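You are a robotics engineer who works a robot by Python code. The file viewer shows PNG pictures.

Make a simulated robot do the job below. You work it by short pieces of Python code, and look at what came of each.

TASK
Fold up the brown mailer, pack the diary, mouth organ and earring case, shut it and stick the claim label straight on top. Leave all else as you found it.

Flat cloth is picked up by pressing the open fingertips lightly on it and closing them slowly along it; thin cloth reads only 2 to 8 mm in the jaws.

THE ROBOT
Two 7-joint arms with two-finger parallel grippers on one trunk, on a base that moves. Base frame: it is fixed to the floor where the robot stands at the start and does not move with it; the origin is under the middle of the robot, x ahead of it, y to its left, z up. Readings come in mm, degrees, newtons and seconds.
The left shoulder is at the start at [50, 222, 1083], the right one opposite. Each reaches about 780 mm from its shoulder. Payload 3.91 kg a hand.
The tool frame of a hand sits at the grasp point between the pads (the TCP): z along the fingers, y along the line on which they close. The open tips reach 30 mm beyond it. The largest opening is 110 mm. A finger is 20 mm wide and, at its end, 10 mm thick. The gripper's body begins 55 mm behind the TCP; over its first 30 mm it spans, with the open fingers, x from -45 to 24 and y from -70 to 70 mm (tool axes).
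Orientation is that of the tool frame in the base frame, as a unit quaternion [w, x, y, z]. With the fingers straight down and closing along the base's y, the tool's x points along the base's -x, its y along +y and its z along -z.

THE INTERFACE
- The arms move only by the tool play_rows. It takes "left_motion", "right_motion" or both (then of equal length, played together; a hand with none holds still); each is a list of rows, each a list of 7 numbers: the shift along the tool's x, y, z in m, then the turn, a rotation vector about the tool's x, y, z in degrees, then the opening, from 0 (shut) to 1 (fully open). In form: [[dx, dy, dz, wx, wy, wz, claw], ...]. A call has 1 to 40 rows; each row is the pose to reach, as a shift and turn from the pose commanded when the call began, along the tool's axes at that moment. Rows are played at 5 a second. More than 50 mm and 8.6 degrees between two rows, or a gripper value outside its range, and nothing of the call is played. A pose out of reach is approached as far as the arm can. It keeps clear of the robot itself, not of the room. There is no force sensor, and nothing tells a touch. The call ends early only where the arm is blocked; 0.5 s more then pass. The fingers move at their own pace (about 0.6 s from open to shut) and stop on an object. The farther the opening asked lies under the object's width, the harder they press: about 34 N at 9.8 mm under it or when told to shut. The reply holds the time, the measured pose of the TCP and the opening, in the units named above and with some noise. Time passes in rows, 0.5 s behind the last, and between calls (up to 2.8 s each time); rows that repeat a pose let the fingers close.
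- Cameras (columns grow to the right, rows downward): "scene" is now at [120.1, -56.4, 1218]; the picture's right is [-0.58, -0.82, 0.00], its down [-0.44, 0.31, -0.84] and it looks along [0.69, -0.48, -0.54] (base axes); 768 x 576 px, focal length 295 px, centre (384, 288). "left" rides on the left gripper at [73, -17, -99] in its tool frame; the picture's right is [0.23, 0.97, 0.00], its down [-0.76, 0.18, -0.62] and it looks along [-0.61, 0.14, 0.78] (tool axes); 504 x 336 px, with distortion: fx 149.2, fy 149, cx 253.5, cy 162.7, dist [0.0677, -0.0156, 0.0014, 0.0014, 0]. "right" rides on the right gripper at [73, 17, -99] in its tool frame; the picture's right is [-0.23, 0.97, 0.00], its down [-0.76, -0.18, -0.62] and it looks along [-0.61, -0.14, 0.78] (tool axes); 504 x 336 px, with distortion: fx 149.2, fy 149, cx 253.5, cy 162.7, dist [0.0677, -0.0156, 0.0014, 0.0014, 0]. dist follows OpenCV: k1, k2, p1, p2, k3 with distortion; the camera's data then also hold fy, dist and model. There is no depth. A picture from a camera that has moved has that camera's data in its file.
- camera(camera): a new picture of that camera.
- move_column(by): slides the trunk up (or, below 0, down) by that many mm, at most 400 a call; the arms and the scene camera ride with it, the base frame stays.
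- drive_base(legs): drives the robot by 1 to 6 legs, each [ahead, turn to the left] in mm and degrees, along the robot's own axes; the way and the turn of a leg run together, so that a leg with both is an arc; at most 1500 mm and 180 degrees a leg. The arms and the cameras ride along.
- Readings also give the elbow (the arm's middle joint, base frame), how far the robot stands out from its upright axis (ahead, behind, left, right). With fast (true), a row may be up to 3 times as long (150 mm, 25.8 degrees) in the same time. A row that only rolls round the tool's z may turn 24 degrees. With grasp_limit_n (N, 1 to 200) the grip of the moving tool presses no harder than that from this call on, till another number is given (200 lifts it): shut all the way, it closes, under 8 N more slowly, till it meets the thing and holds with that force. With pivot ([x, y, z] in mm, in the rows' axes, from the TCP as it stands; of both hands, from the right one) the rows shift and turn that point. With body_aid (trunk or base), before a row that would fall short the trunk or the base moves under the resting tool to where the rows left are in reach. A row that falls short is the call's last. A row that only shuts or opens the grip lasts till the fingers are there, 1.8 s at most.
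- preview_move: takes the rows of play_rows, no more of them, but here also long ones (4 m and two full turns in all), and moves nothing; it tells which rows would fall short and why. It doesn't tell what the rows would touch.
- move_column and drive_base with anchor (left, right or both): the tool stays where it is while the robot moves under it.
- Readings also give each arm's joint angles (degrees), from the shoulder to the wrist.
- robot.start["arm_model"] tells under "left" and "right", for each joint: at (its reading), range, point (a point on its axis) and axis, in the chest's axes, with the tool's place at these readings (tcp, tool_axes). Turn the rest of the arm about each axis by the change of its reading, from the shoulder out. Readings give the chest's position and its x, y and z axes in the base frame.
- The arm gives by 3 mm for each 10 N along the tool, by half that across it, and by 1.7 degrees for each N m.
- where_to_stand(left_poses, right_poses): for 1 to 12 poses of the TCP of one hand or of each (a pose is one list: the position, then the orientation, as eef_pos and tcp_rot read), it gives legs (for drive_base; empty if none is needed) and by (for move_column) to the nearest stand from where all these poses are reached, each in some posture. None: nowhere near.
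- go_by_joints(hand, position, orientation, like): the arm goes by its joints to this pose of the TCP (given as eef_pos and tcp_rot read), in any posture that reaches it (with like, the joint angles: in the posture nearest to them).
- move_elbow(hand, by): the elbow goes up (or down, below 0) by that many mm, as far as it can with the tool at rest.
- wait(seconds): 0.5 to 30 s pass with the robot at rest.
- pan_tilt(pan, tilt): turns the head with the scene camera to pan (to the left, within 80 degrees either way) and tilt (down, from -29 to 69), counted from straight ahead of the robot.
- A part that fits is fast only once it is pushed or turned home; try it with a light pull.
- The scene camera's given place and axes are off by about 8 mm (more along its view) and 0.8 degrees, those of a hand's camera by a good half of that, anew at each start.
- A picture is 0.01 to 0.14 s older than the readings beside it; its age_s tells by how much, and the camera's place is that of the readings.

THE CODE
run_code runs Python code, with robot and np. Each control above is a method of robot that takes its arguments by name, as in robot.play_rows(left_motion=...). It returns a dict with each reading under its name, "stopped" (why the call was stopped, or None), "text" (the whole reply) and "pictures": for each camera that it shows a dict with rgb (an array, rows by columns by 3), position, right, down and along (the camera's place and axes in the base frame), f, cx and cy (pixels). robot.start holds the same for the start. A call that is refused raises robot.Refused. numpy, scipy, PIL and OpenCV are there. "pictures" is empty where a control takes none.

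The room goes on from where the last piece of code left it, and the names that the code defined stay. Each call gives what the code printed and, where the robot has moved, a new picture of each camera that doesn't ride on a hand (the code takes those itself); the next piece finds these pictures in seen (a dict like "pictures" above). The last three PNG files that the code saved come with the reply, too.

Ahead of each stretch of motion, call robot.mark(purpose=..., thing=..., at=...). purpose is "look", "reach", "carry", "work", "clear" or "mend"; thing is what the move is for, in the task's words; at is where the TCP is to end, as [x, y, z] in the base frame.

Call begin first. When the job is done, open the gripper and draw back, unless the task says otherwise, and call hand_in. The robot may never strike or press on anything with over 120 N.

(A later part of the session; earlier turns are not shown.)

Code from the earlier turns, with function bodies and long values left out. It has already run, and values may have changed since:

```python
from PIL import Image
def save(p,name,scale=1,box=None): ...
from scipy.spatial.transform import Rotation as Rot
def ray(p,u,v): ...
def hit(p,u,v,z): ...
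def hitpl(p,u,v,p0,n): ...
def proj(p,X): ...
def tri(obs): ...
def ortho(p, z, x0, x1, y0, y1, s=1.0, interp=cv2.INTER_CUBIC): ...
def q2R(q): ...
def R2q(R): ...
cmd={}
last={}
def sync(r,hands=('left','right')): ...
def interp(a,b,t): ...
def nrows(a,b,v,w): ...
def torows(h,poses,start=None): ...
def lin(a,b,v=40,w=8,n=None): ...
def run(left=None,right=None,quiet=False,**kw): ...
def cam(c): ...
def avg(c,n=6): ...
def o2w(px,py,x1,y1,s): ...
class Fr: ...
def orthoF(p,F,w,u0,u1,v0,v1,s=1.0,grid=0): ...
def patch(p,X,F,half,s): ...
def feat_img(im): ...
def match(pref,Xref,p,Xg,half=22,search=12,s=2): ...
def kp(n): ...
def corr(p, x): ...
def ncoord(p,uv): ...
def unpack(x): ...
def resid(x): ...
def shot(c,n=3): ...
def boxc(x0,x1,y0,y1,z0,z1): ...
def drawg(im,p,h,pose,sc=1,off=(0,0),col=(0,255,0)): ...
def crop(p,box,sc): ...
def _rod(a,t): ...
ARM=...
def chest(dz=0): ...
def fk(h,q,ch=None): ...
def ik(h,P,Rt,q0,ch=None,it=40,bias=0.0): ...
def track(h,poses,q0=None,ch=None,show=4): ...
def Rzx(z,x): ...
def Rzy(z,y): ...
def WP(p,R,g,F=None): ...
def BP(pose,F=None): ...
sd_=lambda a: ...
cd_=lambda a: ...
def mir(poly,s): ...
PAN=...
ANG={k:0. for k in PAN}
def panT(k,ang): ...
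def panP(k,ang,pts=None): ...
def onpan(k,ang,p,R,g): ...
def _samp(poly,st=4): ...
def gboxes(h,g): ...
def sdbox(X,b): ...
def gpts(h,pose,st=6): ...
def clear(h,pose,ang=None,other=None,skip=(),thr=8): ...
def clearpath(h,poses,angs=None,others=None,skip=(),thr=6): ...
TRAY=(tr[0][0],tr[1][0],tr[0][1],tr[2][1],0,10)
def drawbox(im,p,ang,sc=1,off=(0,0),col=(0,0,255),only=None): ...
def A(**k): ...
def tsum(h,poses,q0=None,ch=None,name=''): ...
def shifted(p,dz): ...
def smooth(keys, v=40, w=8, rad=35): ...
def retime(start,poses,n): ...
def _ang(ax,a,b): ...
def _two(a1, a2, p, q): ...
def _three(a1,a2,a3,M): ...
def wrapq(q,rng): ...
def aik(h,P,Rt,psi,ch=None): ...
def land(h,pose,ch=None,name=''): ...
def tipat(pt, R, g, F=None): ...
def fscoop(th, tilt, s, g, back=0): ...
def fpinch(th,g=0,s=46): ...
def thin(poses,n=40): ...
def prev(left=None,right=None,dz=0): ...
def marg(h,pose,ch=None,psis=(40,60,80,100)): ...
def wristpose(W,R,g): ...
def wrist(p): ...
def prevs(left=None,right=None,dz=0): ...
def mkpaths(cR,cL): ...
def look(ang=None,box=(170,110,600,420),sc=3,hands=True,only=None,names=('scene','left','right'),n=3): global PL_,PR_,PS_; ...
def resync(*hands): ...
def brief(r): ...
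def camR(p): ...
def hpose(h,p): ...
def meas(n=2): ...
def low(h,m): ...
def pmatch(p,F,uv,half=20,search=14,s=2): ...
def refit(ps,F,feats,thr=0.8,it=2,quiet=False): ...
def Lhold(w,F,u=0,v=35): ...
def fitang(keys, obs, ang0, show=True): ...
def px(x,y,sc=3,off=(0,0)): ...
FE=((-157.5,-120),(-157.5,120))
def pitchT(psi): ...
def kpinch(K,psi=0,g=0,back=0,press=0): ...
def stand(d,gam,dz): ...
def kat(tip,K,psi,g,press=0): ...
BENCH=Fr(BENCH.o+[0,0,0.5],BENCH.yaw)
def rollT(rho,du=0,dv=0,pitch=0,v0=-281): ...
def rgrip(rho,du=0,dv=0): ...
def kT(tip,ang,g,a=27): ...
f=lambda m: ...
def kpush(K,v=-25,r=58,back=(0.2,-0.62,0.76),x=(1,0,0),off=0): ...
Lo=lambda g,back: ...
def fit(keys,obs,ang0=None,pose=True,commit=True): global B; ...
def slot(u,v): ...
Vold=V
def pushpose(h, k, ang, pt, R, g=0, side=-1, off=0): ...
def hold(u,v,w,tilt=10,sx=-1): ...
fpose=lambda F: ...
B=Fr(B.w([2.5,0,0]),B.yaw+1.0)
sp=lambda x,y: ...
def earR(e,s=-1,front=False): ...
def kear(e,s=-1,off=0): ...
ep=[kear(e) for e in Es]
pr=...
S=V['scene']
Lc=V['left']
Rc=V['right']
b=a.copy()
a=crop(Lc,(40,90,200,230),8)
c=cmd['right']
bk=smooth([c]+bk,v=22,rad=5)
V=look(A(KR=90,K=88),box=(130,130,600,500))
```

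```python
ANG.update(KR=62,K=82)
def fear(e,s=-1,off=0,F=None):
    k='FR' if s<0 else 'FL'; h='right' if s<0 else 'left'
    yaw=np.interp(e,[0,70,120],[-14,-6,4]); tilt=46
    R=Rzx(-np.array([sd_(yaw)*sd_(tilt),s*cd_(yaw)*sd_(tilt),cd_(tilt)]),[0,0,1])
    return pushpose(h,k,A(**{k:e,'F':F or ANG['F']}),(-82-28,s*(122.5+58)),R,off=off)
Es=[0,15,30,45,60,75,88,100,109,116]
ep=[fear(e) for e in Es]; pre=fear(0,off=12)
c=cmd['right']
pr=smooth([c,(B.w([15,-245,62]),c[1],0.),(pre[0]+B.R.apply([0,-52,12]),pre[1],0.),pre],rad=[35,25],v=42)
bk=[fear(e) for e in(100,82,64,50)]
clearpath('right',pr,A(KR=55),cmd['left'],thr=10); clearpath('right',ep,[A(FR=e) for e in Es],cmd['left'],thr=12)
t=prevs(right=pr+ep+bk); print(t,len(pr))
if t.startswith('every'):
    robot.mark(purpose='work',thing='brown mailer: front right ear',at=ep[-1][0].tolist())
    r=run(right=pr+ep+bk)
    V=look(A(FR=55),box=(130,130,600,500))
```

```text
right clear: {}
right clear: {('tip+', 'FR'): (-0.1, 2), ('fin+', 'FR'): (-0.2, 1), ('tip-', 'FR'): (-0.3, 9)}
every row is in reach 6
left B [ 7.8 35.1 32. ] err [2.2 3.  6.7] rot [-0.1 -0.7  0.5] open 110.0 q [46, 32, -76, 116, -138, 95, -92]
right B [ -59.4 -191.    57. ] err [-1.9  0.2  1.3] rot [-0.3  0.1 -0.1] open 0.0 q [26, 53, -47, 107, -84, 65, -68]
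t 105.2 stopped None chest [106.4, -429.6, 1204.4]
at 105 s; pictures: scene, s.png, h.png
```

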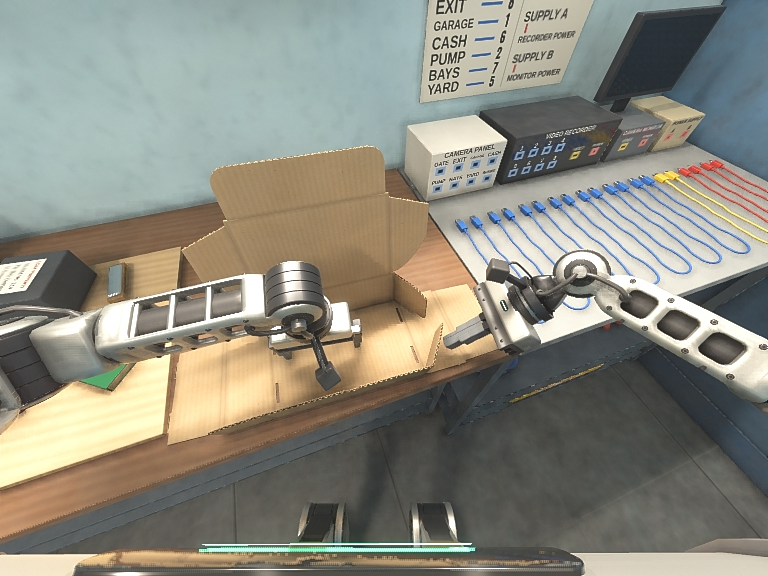

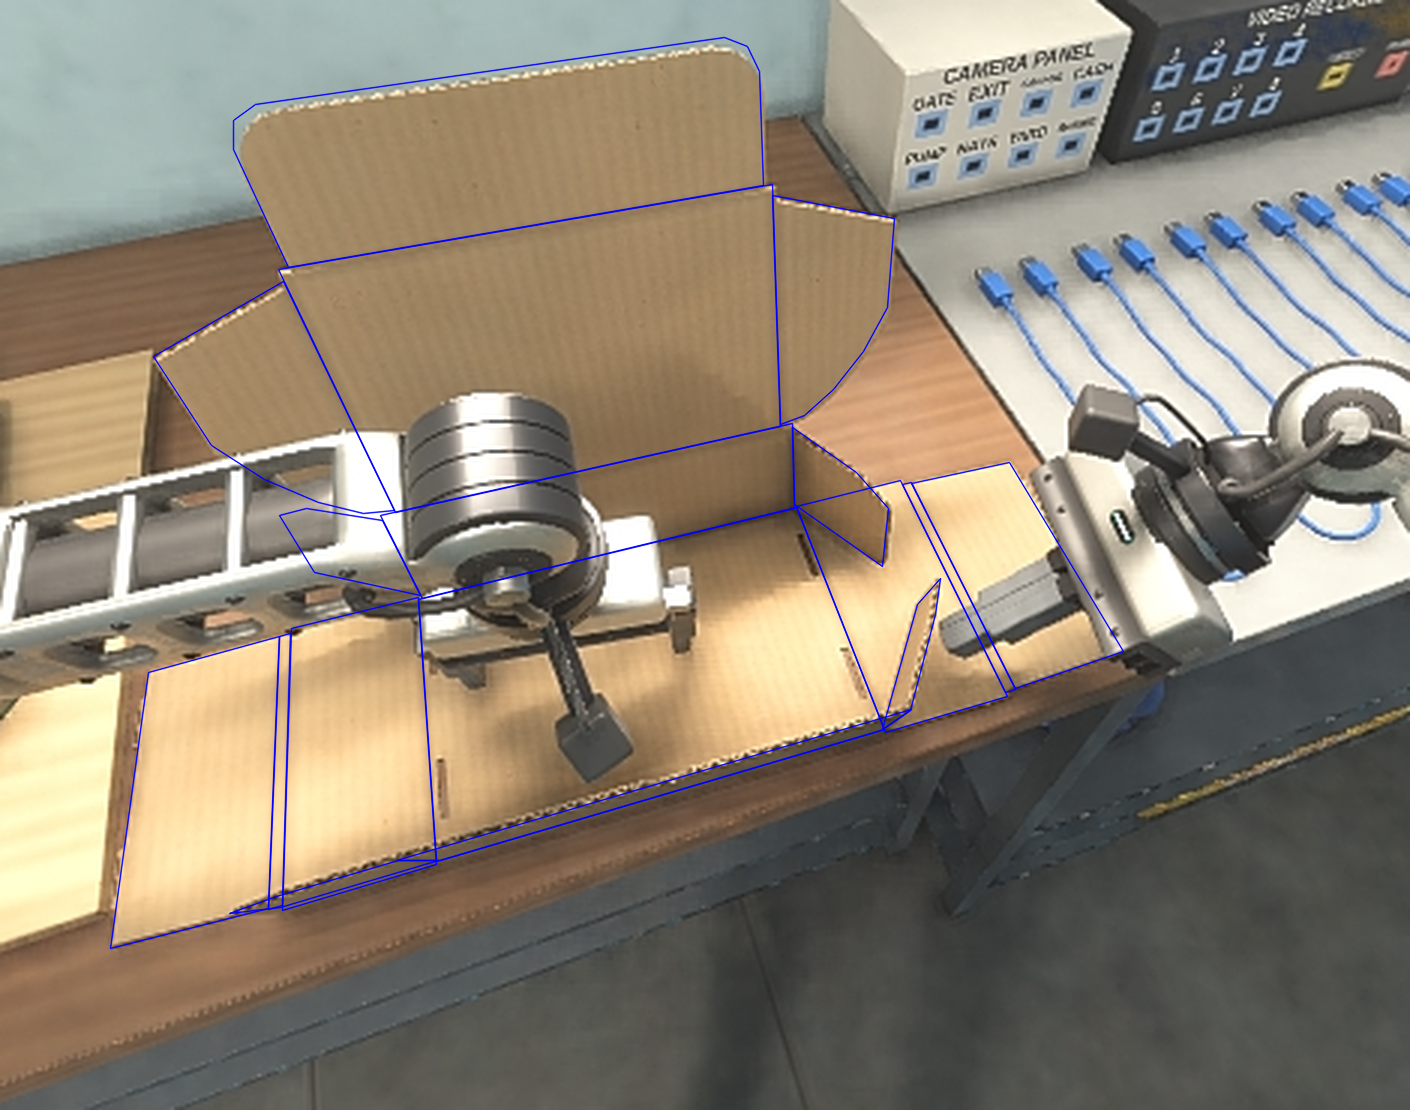

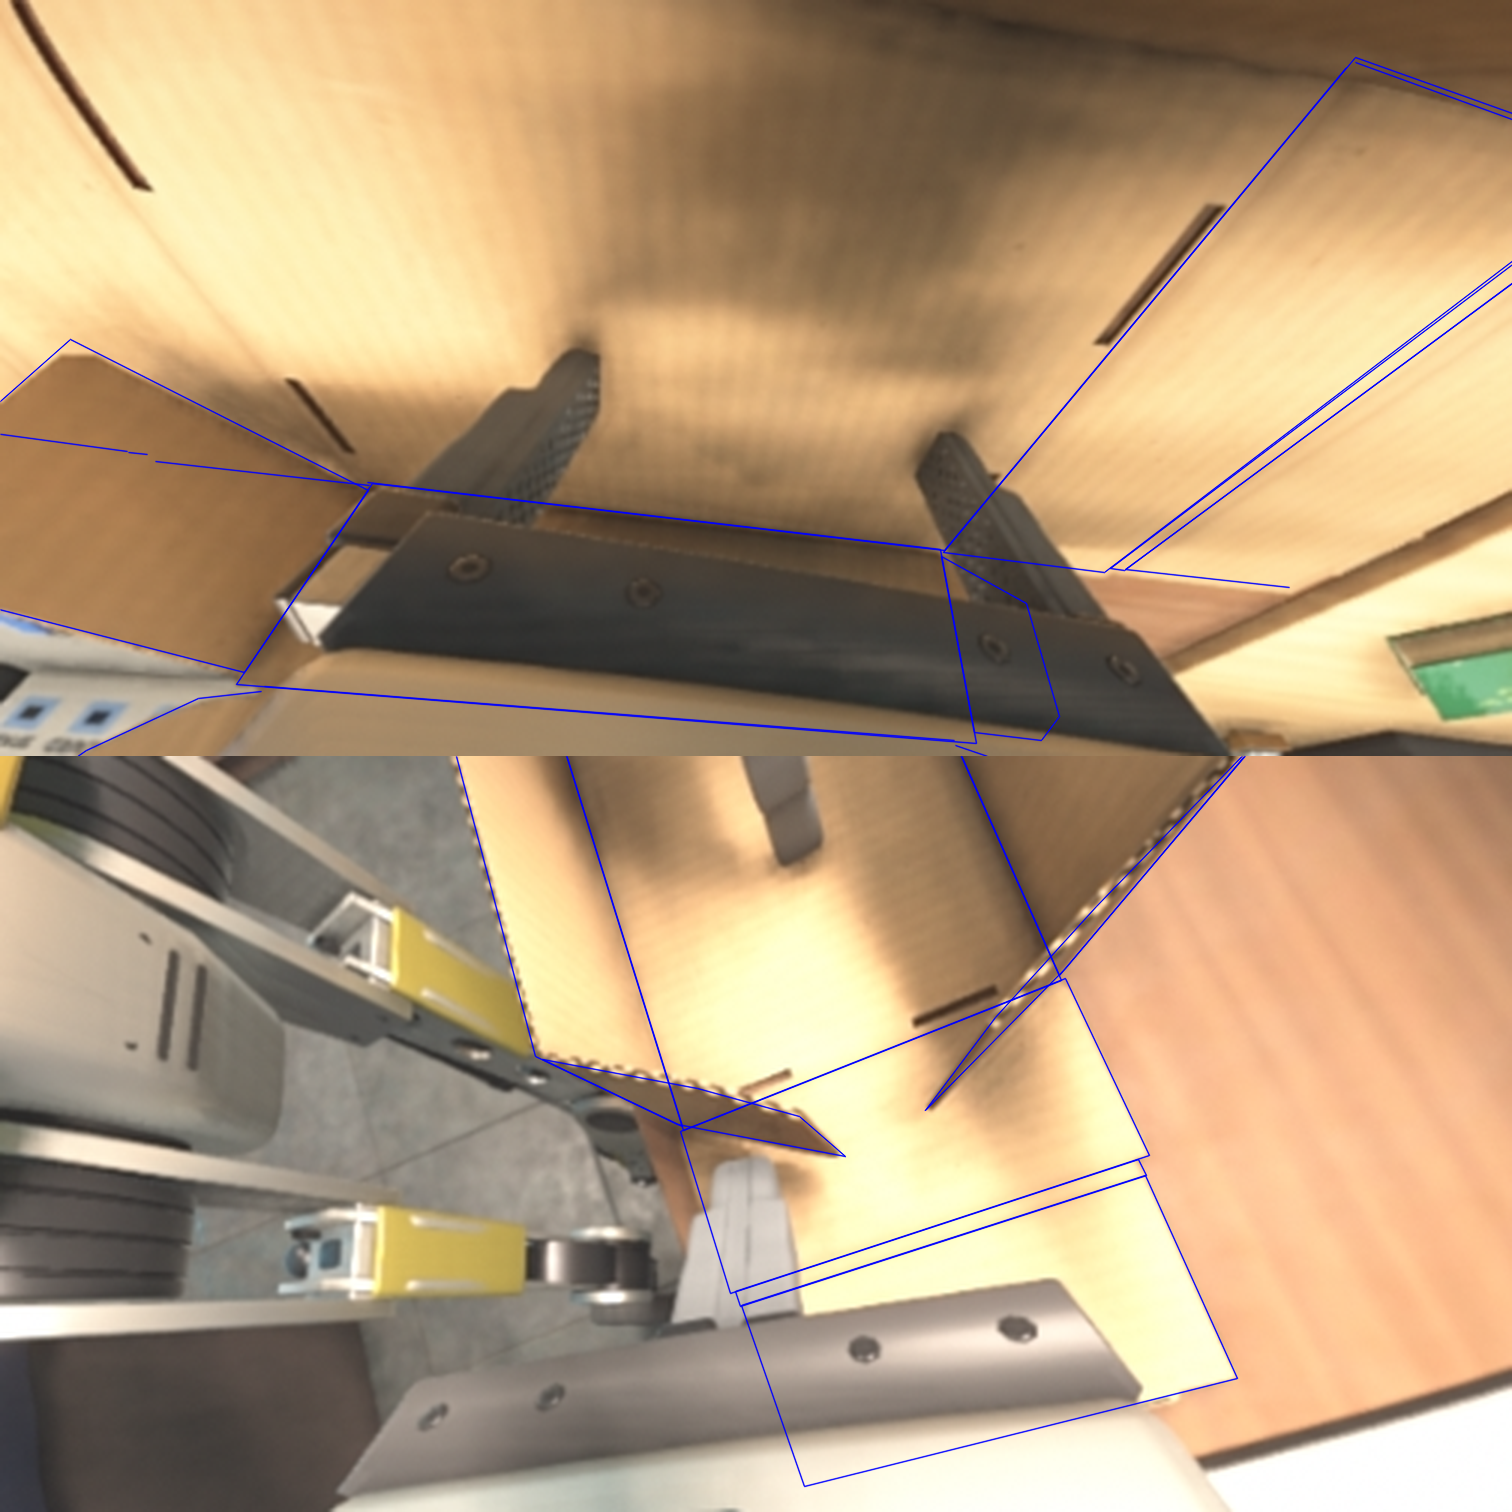

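```python
import inspect
ANG.update(FR=55)
print(ANG)
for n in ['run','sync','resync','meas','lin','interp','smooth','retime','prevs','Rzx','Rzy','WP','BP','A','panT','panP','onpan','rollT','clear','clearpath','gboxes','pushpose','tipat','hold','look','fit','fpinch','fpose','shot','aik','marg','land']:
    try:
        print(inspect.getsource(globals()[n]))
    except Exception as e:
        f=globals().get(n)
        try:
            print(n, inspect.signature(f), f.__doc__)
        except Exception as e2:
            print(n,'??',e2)
for k,v in PAN.items(): print(k,v)
```

```text
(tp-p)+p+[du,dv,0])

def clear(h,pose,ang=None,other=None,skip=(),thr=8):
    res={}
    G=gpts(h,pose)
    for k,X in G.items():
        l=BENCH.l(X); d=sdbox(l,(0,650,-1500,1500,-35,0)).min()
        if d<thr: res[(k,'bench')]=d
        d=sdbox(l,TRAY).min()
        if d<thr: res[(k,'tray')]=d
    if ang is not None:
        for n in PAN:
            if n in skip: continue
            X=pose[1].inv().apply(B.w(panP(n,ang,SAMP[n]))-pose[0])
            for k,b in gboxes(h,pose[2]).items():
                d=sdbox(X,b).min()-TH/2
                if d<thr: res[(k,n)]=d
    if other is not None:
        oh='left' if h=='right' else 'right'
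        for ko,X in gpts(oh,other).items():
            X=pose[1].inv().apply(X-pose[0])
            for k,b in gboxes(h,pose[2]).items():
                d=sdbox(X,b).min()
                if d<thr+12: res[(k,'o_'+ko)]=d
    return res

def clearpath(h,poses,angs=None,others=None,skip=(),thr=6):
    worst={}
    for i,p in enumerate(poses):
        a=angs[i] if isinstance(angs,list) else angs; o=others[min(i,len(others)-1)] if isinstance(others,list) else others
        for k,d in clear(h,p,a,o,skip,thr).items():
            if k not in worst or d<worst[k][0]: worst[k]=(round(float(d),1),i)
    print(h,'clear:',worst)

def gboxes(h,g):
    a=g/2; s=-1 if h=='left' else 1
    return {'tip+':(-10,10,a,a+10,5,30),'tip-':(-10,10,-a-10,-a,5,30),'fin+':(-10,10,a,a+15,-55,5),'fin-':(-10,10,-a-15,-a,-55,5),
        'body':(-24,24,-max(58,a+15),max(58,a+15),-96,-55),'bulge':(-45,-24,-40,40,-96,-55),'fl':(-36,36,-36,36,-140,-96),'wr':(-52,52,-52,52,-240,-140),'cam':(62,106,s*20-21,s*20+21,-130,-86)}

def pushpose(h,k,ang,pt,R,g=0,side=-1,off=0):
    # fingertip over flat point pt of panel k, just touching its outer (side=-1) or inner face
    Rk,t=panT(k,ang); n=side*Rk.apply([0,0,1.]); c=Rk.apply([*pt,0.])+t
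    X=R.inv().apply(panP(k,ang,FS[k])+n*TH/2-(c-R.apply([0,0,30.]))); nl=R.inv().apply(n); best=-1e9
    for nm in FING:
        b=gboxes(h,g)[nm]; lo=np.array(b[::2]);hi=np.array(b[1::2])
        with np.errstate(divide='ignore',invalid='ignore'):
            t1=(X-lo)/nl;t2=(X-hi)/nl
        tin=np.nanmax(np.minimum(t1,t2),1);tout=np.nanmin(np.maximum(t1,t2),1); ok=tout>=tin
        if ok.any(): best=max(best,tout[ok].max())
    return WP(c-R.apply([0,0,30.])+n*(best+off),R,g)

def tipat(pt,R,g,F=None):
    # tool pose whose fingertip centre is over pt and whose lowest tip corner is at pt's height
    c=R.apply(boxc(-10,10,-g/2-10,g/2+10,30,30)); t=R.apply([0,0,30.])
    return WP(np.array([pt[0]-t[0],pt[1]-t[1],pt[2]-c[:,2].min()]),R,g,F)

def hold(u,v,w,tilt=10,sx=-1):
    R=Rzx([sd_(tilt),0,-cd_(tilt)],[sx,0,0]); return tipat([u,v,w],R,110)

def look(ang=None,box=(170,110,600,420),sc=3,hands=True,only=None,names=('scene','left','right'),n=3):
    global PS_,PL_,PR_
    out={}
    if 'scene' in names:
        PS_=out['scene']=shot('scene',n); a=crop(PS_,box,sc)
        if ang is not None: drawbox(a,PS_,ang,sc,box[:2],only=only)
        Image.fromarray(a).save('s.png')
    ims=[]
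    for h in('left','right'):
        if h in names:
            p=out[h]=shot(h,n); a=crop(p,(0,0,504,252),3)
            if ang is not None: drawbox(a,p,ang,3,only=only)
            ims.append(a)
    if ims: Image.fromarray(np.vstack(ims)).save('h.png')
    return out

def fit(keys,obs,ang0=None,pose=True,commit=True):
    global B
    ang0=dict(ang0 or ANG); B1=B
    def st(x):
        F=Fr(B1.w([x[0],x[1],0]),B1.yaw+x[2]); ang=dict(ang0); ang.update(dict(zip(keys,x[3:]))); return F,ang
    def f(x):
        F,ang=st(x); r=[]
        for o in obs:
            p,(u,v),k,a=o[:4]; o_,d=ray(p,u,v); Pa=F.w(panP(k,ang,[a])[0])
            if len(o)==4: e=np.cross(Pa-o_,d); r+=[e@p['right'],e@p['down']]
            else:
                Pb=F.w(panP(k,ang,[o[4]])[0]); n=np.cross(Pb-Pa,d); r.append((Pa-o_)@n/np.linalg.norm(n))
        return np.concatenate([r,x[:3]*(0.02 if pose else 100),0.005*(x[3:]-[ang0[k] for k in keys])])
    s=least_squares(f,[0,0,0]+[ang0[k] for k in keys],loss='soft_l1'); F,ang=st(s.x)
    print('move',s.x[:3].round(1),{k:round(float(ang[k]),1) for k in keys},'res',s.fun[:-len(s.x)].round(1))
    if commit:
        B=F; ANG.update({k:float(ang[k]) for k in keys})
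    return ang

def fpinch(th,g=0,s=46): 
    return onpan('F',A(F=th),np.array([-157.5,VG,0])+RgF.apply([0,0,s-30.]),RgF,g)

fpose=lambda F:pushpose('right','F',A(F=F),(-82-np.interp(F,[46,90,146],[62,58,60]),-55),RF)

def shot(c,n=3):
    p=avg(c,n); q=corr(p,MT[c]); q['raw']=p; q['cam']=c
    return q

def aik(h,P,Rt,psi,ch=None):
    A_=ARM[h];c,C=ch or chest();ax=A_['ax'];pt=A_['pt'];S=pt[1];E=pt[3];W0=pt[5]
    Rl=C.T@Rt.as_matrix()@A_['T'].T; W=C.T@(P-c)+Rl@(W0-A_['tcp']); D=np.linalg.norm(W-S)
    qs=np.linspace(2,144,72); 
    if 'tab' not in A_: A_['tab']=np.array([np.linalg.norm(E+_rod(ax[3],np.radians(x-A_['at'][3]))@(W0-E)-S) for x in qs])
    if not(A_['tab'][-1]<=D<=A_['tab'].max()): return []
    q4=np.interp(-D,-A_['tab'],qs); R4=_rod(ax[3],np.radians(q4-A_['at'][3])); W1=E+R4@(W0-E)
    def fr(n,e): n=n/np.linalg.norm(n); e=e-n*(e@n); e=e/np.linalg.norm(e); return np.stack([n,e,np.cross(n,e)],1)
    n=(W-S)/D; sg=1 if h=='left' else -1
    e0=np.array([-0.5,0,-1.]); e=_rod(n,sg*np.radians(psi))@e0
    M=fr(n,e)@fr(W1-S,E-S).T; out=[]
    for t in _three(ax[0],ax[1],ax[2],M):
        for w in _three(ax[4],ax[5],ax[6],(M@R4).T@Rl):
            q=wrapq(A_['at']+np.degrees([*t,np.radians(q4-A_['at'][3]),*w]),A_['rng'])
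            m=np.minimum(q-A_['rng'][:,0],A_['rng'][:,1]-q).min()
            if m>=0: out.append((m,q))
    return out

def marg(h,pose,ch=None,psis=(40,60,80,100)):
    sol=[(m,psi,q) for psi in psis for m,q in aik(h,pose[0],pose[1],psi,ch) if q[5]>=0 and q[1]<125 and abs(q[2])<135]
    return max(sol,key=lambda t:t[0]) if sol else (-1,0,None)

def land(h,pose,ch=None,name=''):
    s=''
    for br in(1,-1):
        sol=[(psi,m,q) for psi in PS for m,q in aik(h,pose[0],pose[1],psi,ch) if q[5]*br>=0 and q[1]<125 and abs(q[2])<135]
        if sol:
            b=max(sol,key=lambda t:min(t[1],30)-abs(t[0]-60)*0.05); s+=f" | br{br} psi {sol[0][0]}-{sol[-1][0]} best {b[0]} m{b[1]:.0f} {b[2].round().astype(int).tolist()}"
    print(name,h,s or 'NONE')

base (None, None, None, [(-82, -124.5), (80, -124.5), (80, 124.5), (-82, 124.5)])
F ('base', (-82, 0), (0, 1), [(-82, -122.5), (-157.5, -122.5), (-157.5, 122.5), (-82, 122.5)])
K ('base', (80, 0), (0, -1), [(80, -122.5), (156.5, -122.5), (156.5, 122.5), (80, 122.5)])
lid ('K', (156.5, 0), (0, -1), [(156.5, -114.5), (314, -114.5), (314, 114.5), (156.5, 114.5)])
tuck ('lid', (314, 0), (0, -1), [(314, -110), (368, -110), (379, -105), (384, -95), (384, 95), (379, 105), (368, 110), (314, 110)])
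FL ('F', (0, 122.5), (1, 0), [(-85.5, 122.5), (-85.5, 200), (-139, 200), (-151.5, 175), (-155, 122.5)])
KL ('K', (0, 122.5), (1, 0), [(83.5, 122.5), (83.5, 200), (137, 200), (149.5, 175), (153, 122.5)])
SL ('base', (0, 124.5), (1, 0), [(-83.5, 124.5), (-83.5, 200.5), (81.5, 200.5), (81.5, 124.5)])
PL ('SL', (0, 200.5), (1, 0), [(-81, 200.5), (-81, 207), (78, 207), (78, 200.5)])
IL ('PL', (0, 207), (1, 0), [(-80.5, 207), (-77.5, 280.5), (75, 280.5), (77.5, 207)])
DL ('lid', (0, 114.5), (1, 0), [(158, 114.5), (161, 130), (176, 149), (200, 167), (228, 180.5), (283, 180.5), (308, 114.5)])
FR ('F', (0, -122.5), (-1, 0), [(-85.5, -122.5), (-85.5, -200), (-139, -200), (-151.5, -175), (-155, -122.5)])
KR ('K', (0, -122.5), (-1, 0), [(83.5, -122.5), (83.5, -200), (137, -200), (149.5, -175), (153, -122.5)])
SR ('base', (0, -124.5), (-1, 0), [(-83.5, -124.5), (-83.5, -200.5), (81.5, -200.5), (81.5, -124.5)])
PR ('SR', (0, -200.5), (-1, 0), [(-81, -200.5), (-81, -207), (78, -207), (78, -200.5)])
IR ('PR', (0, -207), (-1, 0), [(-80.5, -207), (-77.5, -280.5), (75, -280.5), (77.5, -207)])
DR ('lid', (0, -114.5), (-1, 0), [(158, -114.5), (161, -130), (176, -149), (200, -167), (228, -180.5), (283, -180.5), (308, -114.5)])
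at 105 s; pictures: none, as the robot has not moved
```

```python
V=look(ANG)
```

```text
at 105 s; pictures: s.png, h.png
```

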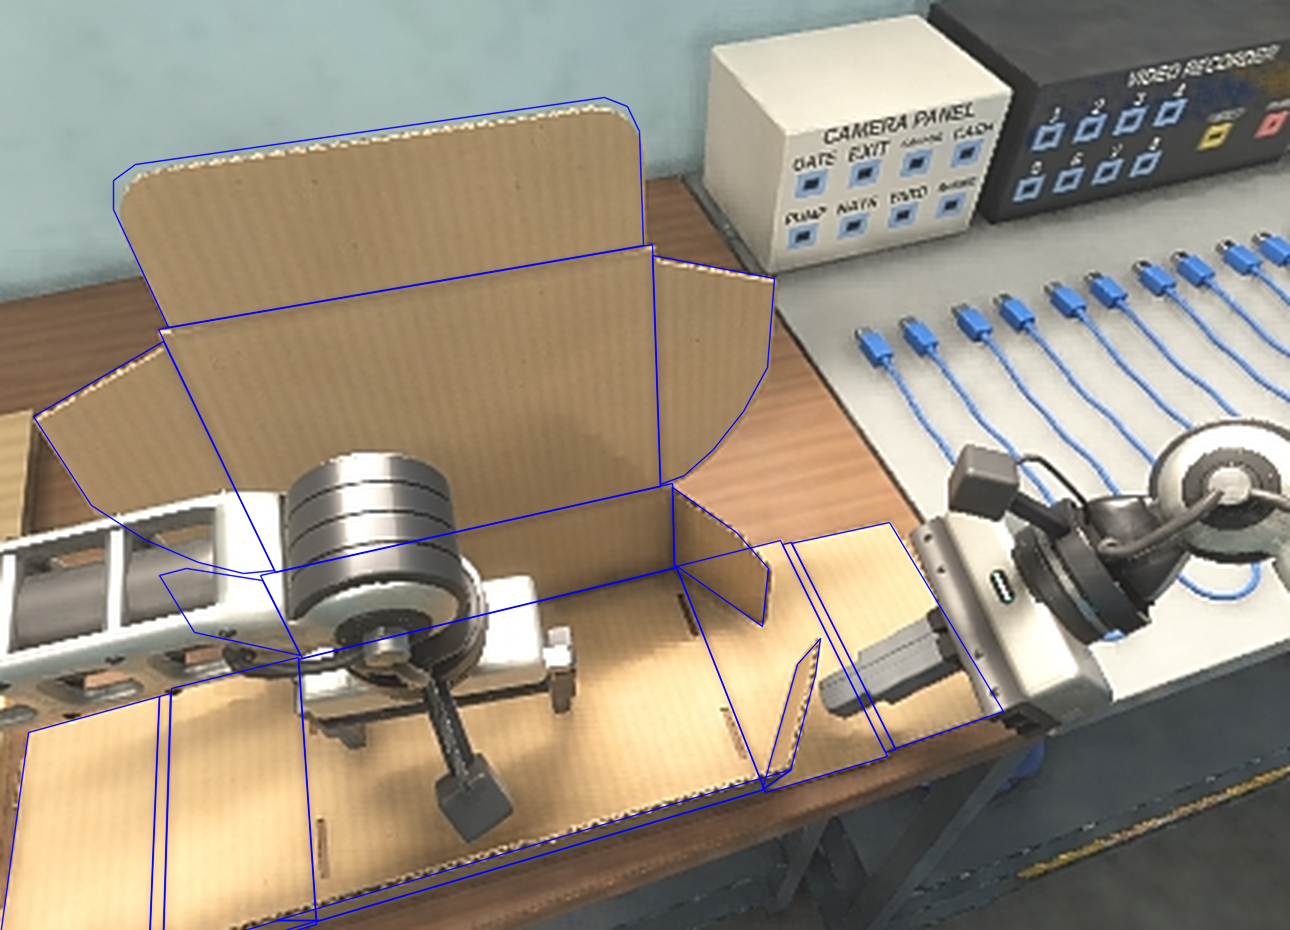

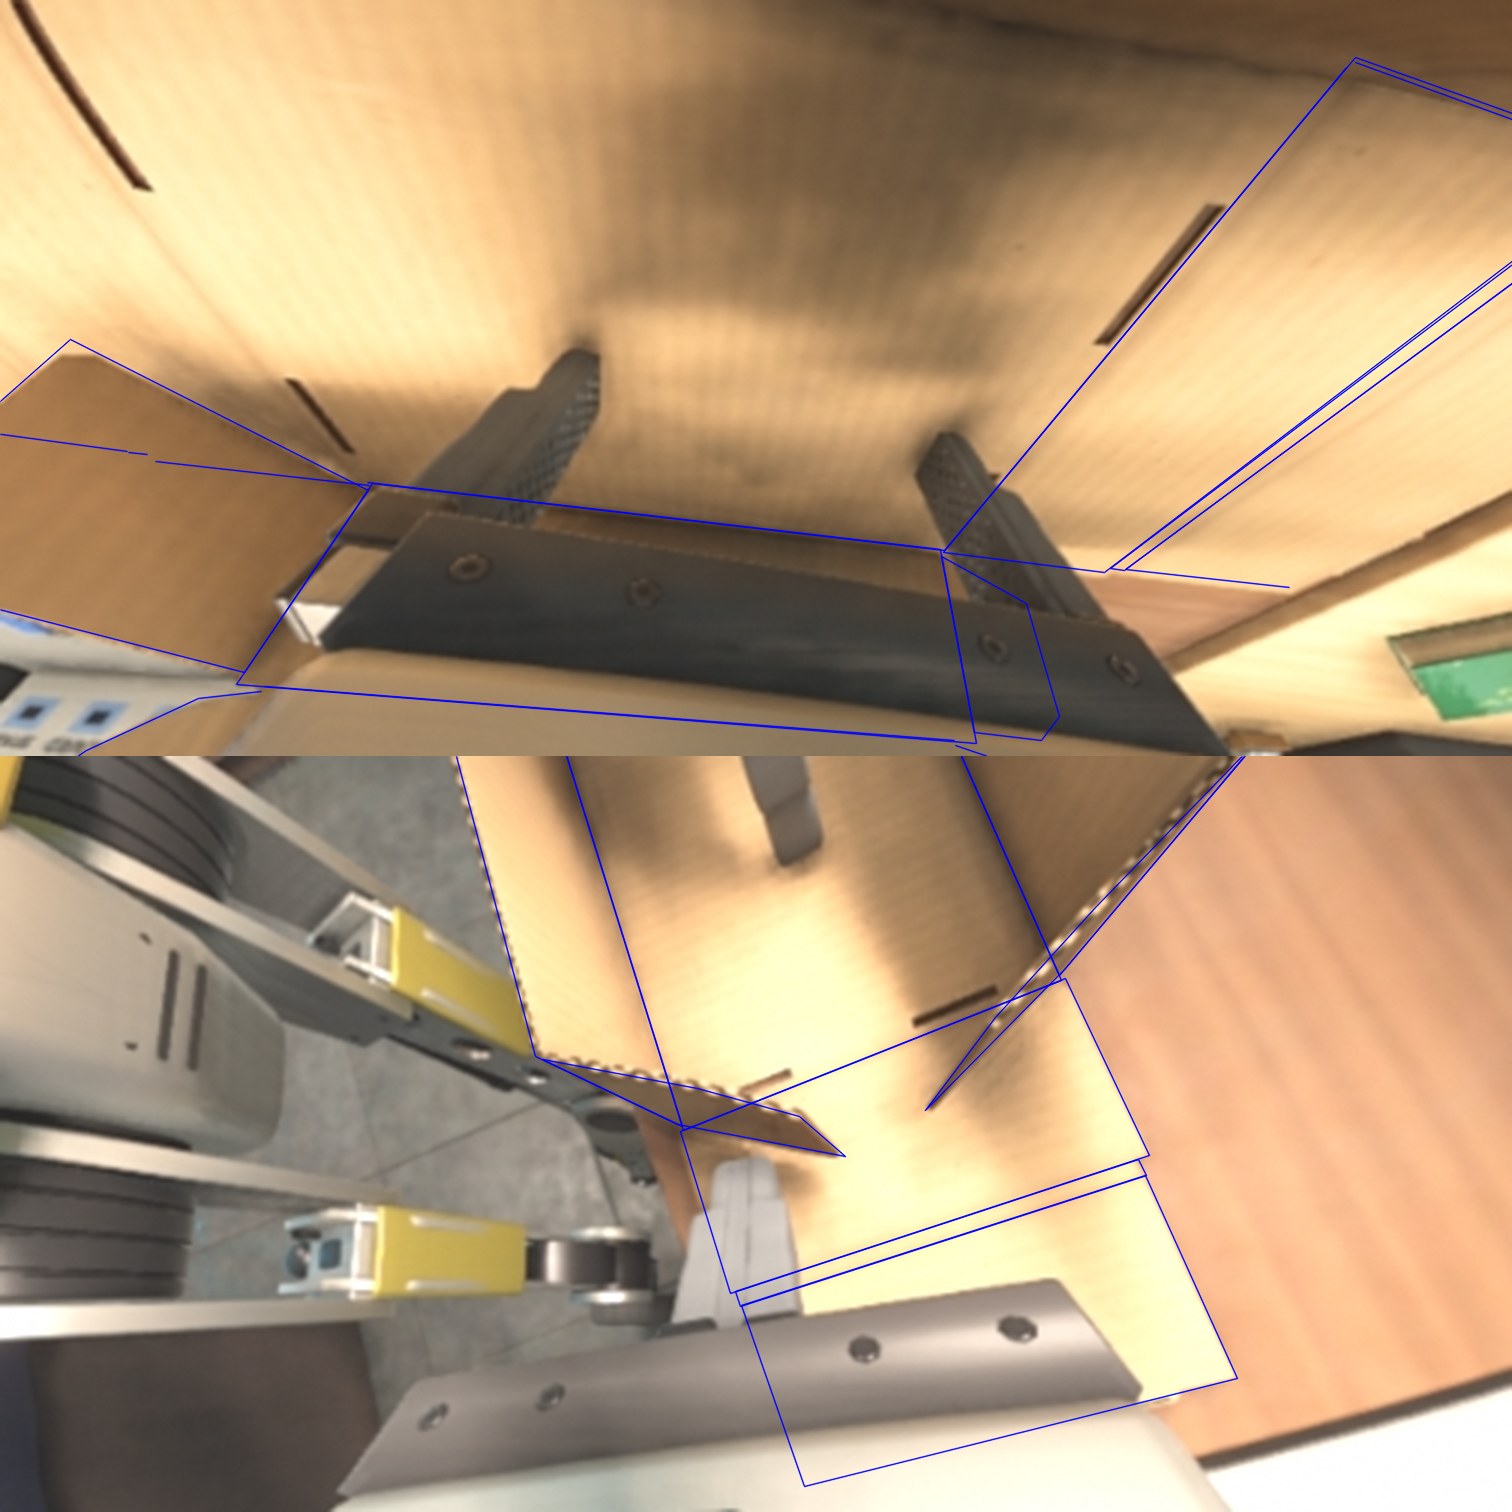

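```python
print('B',B.w([0,0,0]),B.yaw,'bench',BENCH.w([0,0,0]),BENCH.yaw)
for p in [(-82,0),(-77.5,-280.5),(-83.5,-200),(-77.5,280.5),(75,280.5),(80,0)]:
    print(p,BENCH.l(B.w([*p,0])).round(1))
print('TRAY',TRAY)
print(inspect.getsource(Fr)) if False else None
# new box frame after the slide
def shiftedB(du,dv,dyaw): return Fr(B.w([du,dv,0]),B.yaw+dyaw)
B2=shiftedB(-47,-8,0)
for p in [(-82,0),(-77.5,-280.5),(-83.5,-200),(-77.5,280.5),(75,280.5)]:
    print('after',p,BENCH.l(B2.w([*p,0])).round(1))
def Rside(gam,s=-1,lu=0,cam=-1):
    # hand leaning outward (side s) by gam, toward the robot by lu; closing axis in the v-w plane
    z=np.array([0,-s*sd_(gam),-cd_(gam)]); x=np.array([cam,0,0.])
    z2=z*cd_(lu)+np.array([sd_(lu),0,0]); return Rzx(z2,x)
for gam in(65,60,52,45,30,0):
  for lu in(0,15):
    for p in [(-72,-262,20),(-20,-130,110)]:
        land('right',WP(p,Rside(gam,-1,lu),60,B2),name=f'gam{gam} lu{lu} {p}')
for sx in(-1,1):
    for F_ in(B,B2):
        land('left',WP([-70,65,30],Rzx([0,-sd_(8),-cd_(8)],[0,sx,0]),60,F_),name=f'L cam {sx}')
print(last['left_joints'] if 'left_joints' in last else last.keys())
```

```text
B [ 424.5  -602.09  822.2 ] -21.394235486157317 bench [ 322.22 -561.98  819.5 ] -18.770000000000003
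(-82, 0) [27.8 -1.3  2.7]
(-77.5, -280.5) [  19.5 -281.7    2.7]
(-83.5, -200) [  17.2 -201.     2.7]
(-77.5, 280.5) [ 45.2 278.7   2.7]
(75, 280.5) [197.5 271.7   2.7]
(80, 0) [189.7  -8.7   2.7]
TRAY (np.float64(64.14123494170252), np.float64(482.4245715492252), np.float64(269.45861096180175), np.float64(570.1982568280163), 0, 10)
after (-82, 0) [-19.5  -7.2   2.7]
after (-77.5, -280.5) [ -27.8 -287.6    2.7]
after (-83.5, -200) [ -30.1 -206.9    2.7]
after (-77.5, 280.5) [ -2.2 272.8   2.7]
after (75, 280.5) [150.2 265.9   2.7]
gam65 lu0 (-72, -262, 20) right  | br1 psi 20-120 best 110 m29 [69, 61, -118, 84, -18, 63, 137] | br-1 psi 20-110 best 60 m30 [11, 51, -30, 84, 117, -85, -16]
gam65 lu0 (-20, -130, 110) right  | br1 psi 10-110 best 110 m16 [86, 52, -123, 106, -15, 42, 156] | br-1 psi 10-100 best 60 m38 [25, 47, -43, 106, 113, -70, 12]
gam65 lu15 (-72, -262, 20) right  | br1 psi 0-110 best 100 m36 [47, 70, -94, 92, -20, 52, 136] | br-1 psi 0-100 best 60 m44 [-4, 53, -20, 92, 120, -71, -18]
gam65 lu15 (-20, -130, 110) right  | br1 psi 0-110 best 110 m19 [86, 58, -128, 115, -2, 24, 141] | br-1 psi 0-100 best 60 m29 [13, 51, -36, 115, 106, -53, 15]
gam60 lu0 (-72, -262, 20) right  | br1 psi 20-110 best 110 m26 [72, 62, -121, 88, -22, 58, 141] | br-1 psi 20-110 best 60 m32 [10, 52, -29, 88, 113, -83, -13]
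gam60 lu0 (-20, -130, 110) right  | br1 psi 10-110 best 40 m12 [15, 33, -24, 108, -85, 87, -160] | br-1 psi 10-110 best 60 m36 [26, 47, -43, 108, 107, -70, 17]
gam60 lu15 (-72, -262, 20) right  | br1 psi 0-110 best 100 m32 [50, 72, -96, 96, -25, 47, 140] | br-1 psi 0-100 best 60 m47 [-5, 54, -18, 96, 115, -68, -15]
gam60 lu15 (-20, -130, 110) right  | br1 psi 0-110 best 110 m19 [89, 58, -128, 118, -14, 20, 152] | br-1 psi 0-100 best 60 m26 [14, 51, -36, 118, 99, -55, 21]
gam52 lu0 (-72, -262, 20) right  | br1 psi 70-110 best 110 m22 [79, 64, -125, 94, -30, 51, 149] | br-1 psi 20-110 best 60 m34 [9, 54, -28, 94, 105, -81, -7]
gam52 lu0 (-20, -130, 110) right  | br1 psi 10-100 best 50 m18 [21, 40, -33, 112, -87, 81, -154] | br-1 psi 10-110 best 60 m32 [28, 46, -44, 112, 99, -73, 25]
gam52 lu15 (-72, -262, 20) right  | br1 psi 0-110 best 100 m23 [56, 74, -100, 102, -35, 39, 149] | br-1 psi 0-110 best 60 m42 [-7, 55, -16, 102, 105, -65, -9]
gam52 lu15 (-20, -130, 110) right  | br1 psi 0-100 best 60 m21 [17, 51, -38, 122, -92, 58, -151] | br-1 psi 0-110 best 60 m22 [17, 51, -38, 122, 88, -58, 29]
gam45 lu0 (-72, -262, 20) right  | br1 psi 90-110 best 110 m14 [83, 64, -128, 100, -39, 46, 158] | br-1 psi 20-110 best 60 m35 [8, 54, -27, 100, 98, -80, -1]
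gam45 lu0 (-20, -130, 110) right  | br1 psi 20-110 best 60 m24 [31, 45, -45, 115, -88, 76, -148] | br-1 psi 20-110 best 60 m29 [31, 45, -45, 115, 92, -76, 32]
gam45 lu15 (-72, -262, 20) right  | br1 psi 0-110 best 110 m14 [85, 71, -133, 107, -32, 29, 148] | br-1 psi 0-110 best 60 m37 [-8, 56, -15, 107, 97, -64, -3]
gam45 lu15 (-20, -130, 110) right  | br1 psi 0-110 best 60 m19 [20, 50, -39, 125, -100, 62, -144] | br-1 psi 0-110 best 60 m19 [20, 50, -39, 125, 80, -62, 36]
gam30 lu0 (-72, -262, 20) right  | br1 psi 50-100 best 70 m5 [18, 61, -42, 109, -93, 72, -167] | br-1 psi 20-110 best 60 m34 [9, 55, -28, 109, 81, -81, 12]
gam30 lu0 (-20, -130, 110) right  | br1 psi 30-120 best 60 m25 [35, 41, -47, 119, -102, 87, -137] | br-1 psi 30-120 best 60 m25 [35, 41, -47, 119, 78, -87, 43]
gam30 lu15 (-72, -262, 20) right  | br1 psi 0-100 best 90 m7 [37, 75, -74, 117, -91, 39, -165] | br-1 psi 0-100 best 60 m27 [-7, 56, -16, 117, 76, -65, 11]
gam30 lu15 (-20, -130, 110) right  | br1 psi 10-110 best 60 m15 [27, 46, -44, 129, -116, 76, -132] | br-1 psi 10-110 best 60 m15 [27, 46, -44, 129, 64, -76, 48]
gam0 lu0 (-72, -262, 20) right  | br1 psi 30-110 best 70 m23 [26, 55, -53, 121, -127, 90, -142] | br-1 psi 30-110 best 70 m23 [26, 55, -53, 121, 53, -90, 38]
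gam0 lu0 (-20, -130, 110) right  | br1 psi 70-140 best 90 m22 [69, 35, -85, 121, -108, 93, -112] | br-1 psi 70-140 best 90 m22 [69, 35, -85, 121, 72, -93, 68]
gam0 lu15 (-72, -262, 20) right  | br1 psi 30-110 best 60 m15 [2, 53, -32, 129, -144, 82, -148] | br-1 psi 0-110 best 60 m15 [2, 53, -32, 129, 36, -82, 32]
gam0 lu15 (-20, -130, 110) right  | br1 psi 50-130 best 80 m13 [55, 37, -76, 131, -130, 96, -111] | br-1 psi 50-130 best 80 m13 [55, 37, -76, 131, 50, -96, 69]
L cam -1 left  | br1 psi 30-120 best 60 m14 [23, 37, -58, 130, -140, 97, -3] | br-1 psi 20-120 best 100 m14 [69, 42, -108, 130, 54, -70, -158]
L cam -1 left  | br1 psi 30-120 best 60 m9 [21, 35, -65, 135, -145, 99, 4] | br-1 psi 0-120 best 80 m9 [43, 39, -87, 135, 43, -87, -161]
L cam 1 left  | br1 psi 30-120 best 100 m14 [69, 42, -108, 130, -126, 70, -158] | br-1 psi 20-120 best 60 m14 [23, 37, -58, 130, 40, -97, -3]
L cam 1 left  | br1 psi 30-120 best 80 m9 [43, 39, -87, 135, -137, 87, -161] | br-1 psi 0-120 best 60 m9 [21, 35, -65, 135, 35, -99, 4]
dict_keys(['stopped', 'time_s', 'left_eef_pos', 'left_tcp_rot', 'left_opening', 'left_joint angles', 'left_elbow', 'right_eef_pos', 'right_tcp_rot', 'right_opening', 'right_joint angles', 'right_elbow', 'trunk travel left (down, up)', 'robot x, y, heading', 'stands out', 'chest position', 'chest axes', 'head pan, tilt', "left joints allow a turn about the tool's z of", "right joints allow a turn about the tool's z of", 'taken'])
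at 105 s; pictures: none, as the robot has not moved
```

```python
def movedB(du,dv,dyaw,piv=(-82,60),F=None):
    F=F or B; p=np.array([*piv,0.]); Rz=Rot.from_rotvec([0,0,np.radians(dyaw)])
    return Fr(F.w(p-Rz.apply(p)+[du,dv,0]),F.yaw+dyaw)
B2=movedB(-20,-10,-5)
for p in [(-82,60),(-82,-124),(-77.5,-280.5),(-83.5,-200),(-77.5,280.5),(75,280.5),(120,188)]:
    print('after',p,BENCH.l(B2.w([*p,0])).round(1))
def fwall(F,v,depth,lean,g,Fr_=None,cam=-1):
    # pinch on the front wall from its top edge; lean>0: hand leans to the left, in the wall's plane
    Rl=Rzx([cd_(lean),-sd_(lean),0],[0,cam,0])   # flat-panel axes: +u runs from top edge to hinge
    tip=np.array([-157.5+depth,v,0.]); Rk,t=panT('F',A(F=F))
    return WP(Rk.apply(tip-Rl.apply([0,0,30.]))+t,Rk*Rl,g,Fr_)
for F_ in(78,84):
  for v in(20,40,60):
    for lean in(-15,0):
        for Fr_,nm in((B,'B'),(B2,'B2')):
            land('left',fwall(F_,v,45,lean,44,Fr_),name=f'F{F_} v{v} lean{lean} {nm}')
print(last['left_joint angles'],last['right_joint angles'],ARM['left']['rng'])
```

```text
after (-82, 60) [10.1 49.5  2.7]
after (-82, -124) [ -14.3 -132.8    2.7]
after (-77.5, -280.5) [ -30.6 -288.5    2.7]
after (-83.5, -200) [ -25.8 -208.     2.7]
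after (-77.5, 280.5) [ 43.9 267.5   2.7]
after (75, 280.5) [195.  247.3   2.7]
after (120, 188) [227.3 149.6   2.7]
F78 v20 lean-15 B left  | br1 psi 90-140 best 120 m26 [84, 6, -116, 118, -107, 89, 45] | br-1 psi 90-140 best 120 m26 [84, 6, -116, 118, 73, -89, -135]
F78 v20 lean-15 B2 left  | br1 psi 90-140 best 120 m25 [83, 2, -116, 119, -108, 90, 46] | br-1 psi 90-140 best 120 m25 [83, 2, -116, 119, 72, -90, -134]
F78 v20 lean0 B left  | br1 psi 70-140 best 90 m14 [59, 23, -97, 130, -134, 101, 32] | br-1 psi 70-140 best 90 m14 [59, 23, -97, 130, 46, -101, -148]
F78 v20 lean0 B2 left  | br1 psi 0-140 best 90 m13 [58, 20, -98, 131, -136, 102, 32] | br-1 psi 0-140 best 90 m13 [58, 20, -98, 131, 44, -102, -148]
F78 v40 lean-15 B left  | br1 psi 90-140 best 120 m22 [84, 9, -117, 122, -109, 89, 46] | br-1 psi 90-140 best 120 m22 [84, 9, -117, 122, 71, -89, -134]
F78 v40 lean-15 B2 left  | br1 psi 90-140 best 120 m21 [83, 5, -117, 123, -110, 90, 47] | br-1 psi 90-140 best 120 m21 [83, 5, -117, 123, 70, -90, -133]
F78 v40 lean0 B left  | br1 psi 70-140 best 90 m11 [58, 28, -97, 133, -136, 100, 32] | br-1 psi 70-140 best 90 m11 [58, 28, -97, 133, 44, -100, -148]
F78 v40 lean0 B2 left  | br1 psi 0-140 best 90 m10 [58, 24, -99, 134, -137, 102, 31] | br-1 psi 0-140 best 90 m10 [58, 24, -99, 134, 43, -102, -149]
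F78 v60 lean-15 B left  | br1 psi 90-140 best 110 m18 [76, 16, -112, 126, -115, 97, 44] | br-1 psi 90-140 best 110 m18 [76, 16, -112, 126, 65, -97, -136]
F78 v60 lean-15 B2 left  | br1 psi 90-140 best 120 m17 [83, 8, -119, 127, -111, 90, 47] | br-1 psi 90-140 best 120 m17 [83, 8, -119, 127, 69, -90, -133]
F78 v60 lean0 B left  | br1 psi 0-130 best 80 m8 [47, 32, -88, 136, -142, 106, 24] | br-1 psi 0-130 best 80 m8 [47, 32, -88, 136, 38, -106, -156]
F78 v60 lean0 B2 left  | br1 psi 0-140 best 80 m7 [47, 29, -91, 137, -143, 107, 23] | br-1 psi 0-140 best 80 m7 [47, 29, -91, 137, 37, -107, -157]
F84 v20 lean-15 B left  | br1 psi 90-140 best 120 m28 [85, 9, -116, 116, -102, 84, 38] | br-1 psi 90-140 best 120 m28 [85, 9, -116, 116, 78, -84, -142]
F84 v20 lean-15 B2 left  | br1 psi 90-140 best 120 m27 [84, 5, -115, 117, -103, 86, 39] | br-1 psi 90-140 best 120 m27 [84, 5, -115, 117, 77, -86, -141]
F84 v20 lean0 B left  | br1 psi 60-140 best 90 m16 [60, 26, -94, 128, -127, 96, 28] | br-1 psi 70-140 best 90 m16 [60, 26, -94, 128, 53, -96, -152]
F84 v20 lean0 B2 left  | br1 psi 70-140 best 90 m15 [59, 22, -96, 129, -128, 97, 28] | br-1 psi 70-140 best 90 m15 [59, 22, -96, 129, 52, -97, -152]
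F84 v40 lean-15 B left  | br1 psi 90-140 best 120 m24 [86, 12, -117, 120, -104, 84, 39] | br-1 psi 90-140 best 120 m24 [86, 12, -117, 120, 76, -84, -141]
F84 v40 lean-15 B2 left  | br1 psi 90-140 best 120 m23 [84, 8, -116, 121, -105, 85, 40] | br-1 psi 90-140 best 120 m23 [84, 8, -116, 121, 75, -85, -140]
F84 v40 lean0 B left  | br1 psi 60-140 best 80 m13 [49, 30, -85, 131, -133, 102, 22] | br-1 psi 70-140 best 80 m13 [49, 30, -85, 131, 47, -102, -158]
F84 v40 lean0 B2 left  | br1 psi 70-140 best 90 m12 [59, 26, -96, 132, -129, 97, 27] | br-1 psi 70-140 best 90 m12 [59, 26, -96, 132, 51, -97, -153]
F84 v60 lean-15 B left  | br1 psi 90-140 best 110 m20 [78, 19, -111, 124, -110, 92, 37] | br-1 psi 90-140 best 110 m20 [78, 19, -111, 124, 70, -92, -143]
F84 v60 lean-15 B2 left  | br1 psi 90-140 best 110 m19 [77, 15, -111, 125, -111, 94, 37] | br-1 psi 90-140 best 110 m19 [77, 15, -111, 125, 69, -94, -143]
F84 v60 lean0 B left  | br1 psi 60-130 best 80 m10 [48, 34, -85, 134, -134, 102, 20] | br-1 psi 70-130 best 80 m10 [48, 34, -85, 134, 46, -102, -159]
F84 v60 lean0 B2 left  | br1 psi 60-140 best 80 m9 [48, 31, -87, 135, -135, 103, 20] | br-1 psi 70-140 best 80 m9 [48, 31, -87, 135, 45, -103, -160]
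[46.2, 32.4, -76.0, 116.5, -138.2, 95.1, -92.5] [26.5, 53.3, -47.4, 107.1, -83.5, 64.6, -68.1] [[ -66.  170.]
 [ -23.  147.]
 [-147.  147.]
 [   2.  144.]
 [-164.  164.]
 [-115.  115.]
 [-172.  172.]]
at 105 s; pictures: none, as the robot has not moved
```

```python
def T1pose(u,x,w,gam,g,s=-1,lu=0,cam=1,F=None,tip=1):
    # side hand: inner corner of the outer (tip=1) or inner (tip=2) fingertip at x (inward of the side hinge), w
    R=Rside(gam,s,lu,cam); z=R.apply([0,0,1.]); c=np.array([0,-s*cd_(gam),sd_(gam)])
    T=np.array([u,s*(124.5-x),w])
    return WP(T-30*z+(g/2)*c*(1 if tip==1 else -1),R,g,F)
L0=cmd['left']; print(BP(L0)[0], BP(cmd['right'])[0])
LP=fwall(79,52,45,-5,40)
up=lambda p,d,g=None:(p[0]-p[1].apply([0,0,d]),p[1],p[2] if g is None else g)
Lk1=WP([4,36,62],BP(L0)[1],100)
Lk3=up(LP,58)
Lk2=interp(Lk1,Lk3,0.5); Lk2=(B.w([-30,44,108]),Lk2[1],50)
Lk2b=interp(Lk1,Lk3,0.85); Lk2b=(B.w([-80,48,122]),Lk2b[1],40)
PLp=smooth([L0,Lk1,Lk2,Lk2b,Lk3,LP],v=40,w=8,rad=25)
R0=cmd['right']
Rw=T1pose(-72,-185,14,52,46,F=B2)
Rk1=up(R0,45); 
Rk2=interp(Rk1,Rw,0.6); Rk2=(Rk2[0]+[0,0,20],Rk2[1],30)
PRp=smooth([R0,Rk1,Rk2,Rw],v=40,w=8)
print(len(PLp),len(PRp))
PRp=retime(R0,PRp,len(PLp))
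clearpath('left',PLp,ANG,PRp); clearpath('right',PRp,ANG,PLp)
print(prevs(PLp,PRp))
for p in PLp[::2]: print(BP(p)[0].round(),marg('left',p,psis=(60,80,100,120))[0])
land('right',Rw)
```

```text
[ 5.63 32.09 25.28] [ -57.46 -191.22   55.73]
14 12
left clear: {}
right clear: {}
every row is in reach
[ 2. 36. 63.] 23.3097387580122
[-9. 39. 79.] 19.640867506277004
[-20.  42.  95.] 16.586773572278105
[-33.  44. 108.] 13.787748734387463
[-56.  46. 115.] 10.622851705280794
[-80.  48. 121.] 7.995881711827991
[-101.   46.   97.] 8.668702903514799
 right  | br1 psi 20-110 best 60 m31 [5, 59, -19, 92, -69, 84, -8] | br-1 psi 70-110 best 100 m18 [71, 74, -109, 92, 144, -61, 154]
at 105 s; pictures: scene
```

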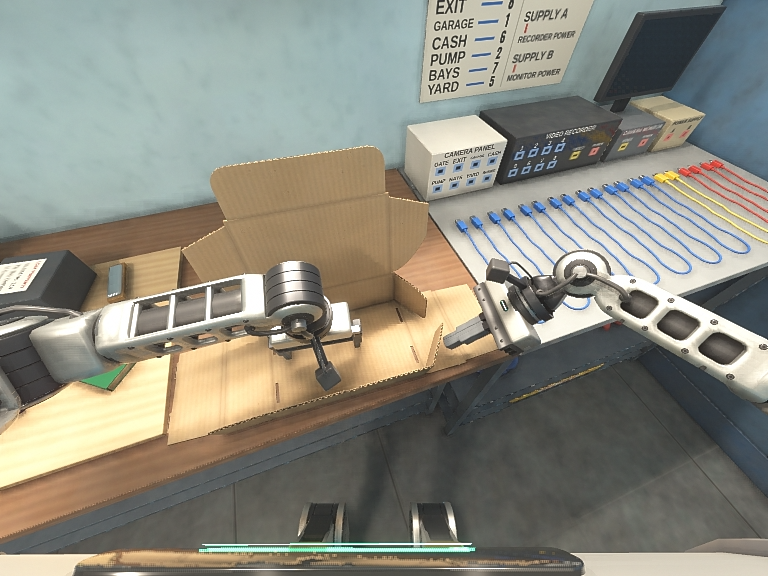

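```python
robot.mark(purpose='reach',thing='brown mailer (front wall, and edge of the right side wall)',at=LP[0].round().tolist())
r=run(PLp,PRp)
V=look(ANG,box=(130,130,600,500))
```

```text
left B [-94.3  51.1  59.2] err [-0.8  1.7  1.3] rot [ 0.2 -0.2 -0.1] open 40.1 q [70, 24, -106, 132, -125, 96, 39]
right B [-125.5 -329.2   50.3] err [-0.4 -0.8 -0.3] rot [-0.   0.4  0.1] open 45.6 q [21, 71, -47, 92, -55, 72, -15]
t 109.2 stopped None chest [107.6, -430.7, 1203.1]
at 109 s; pictures: scene, s.png, h.png
```

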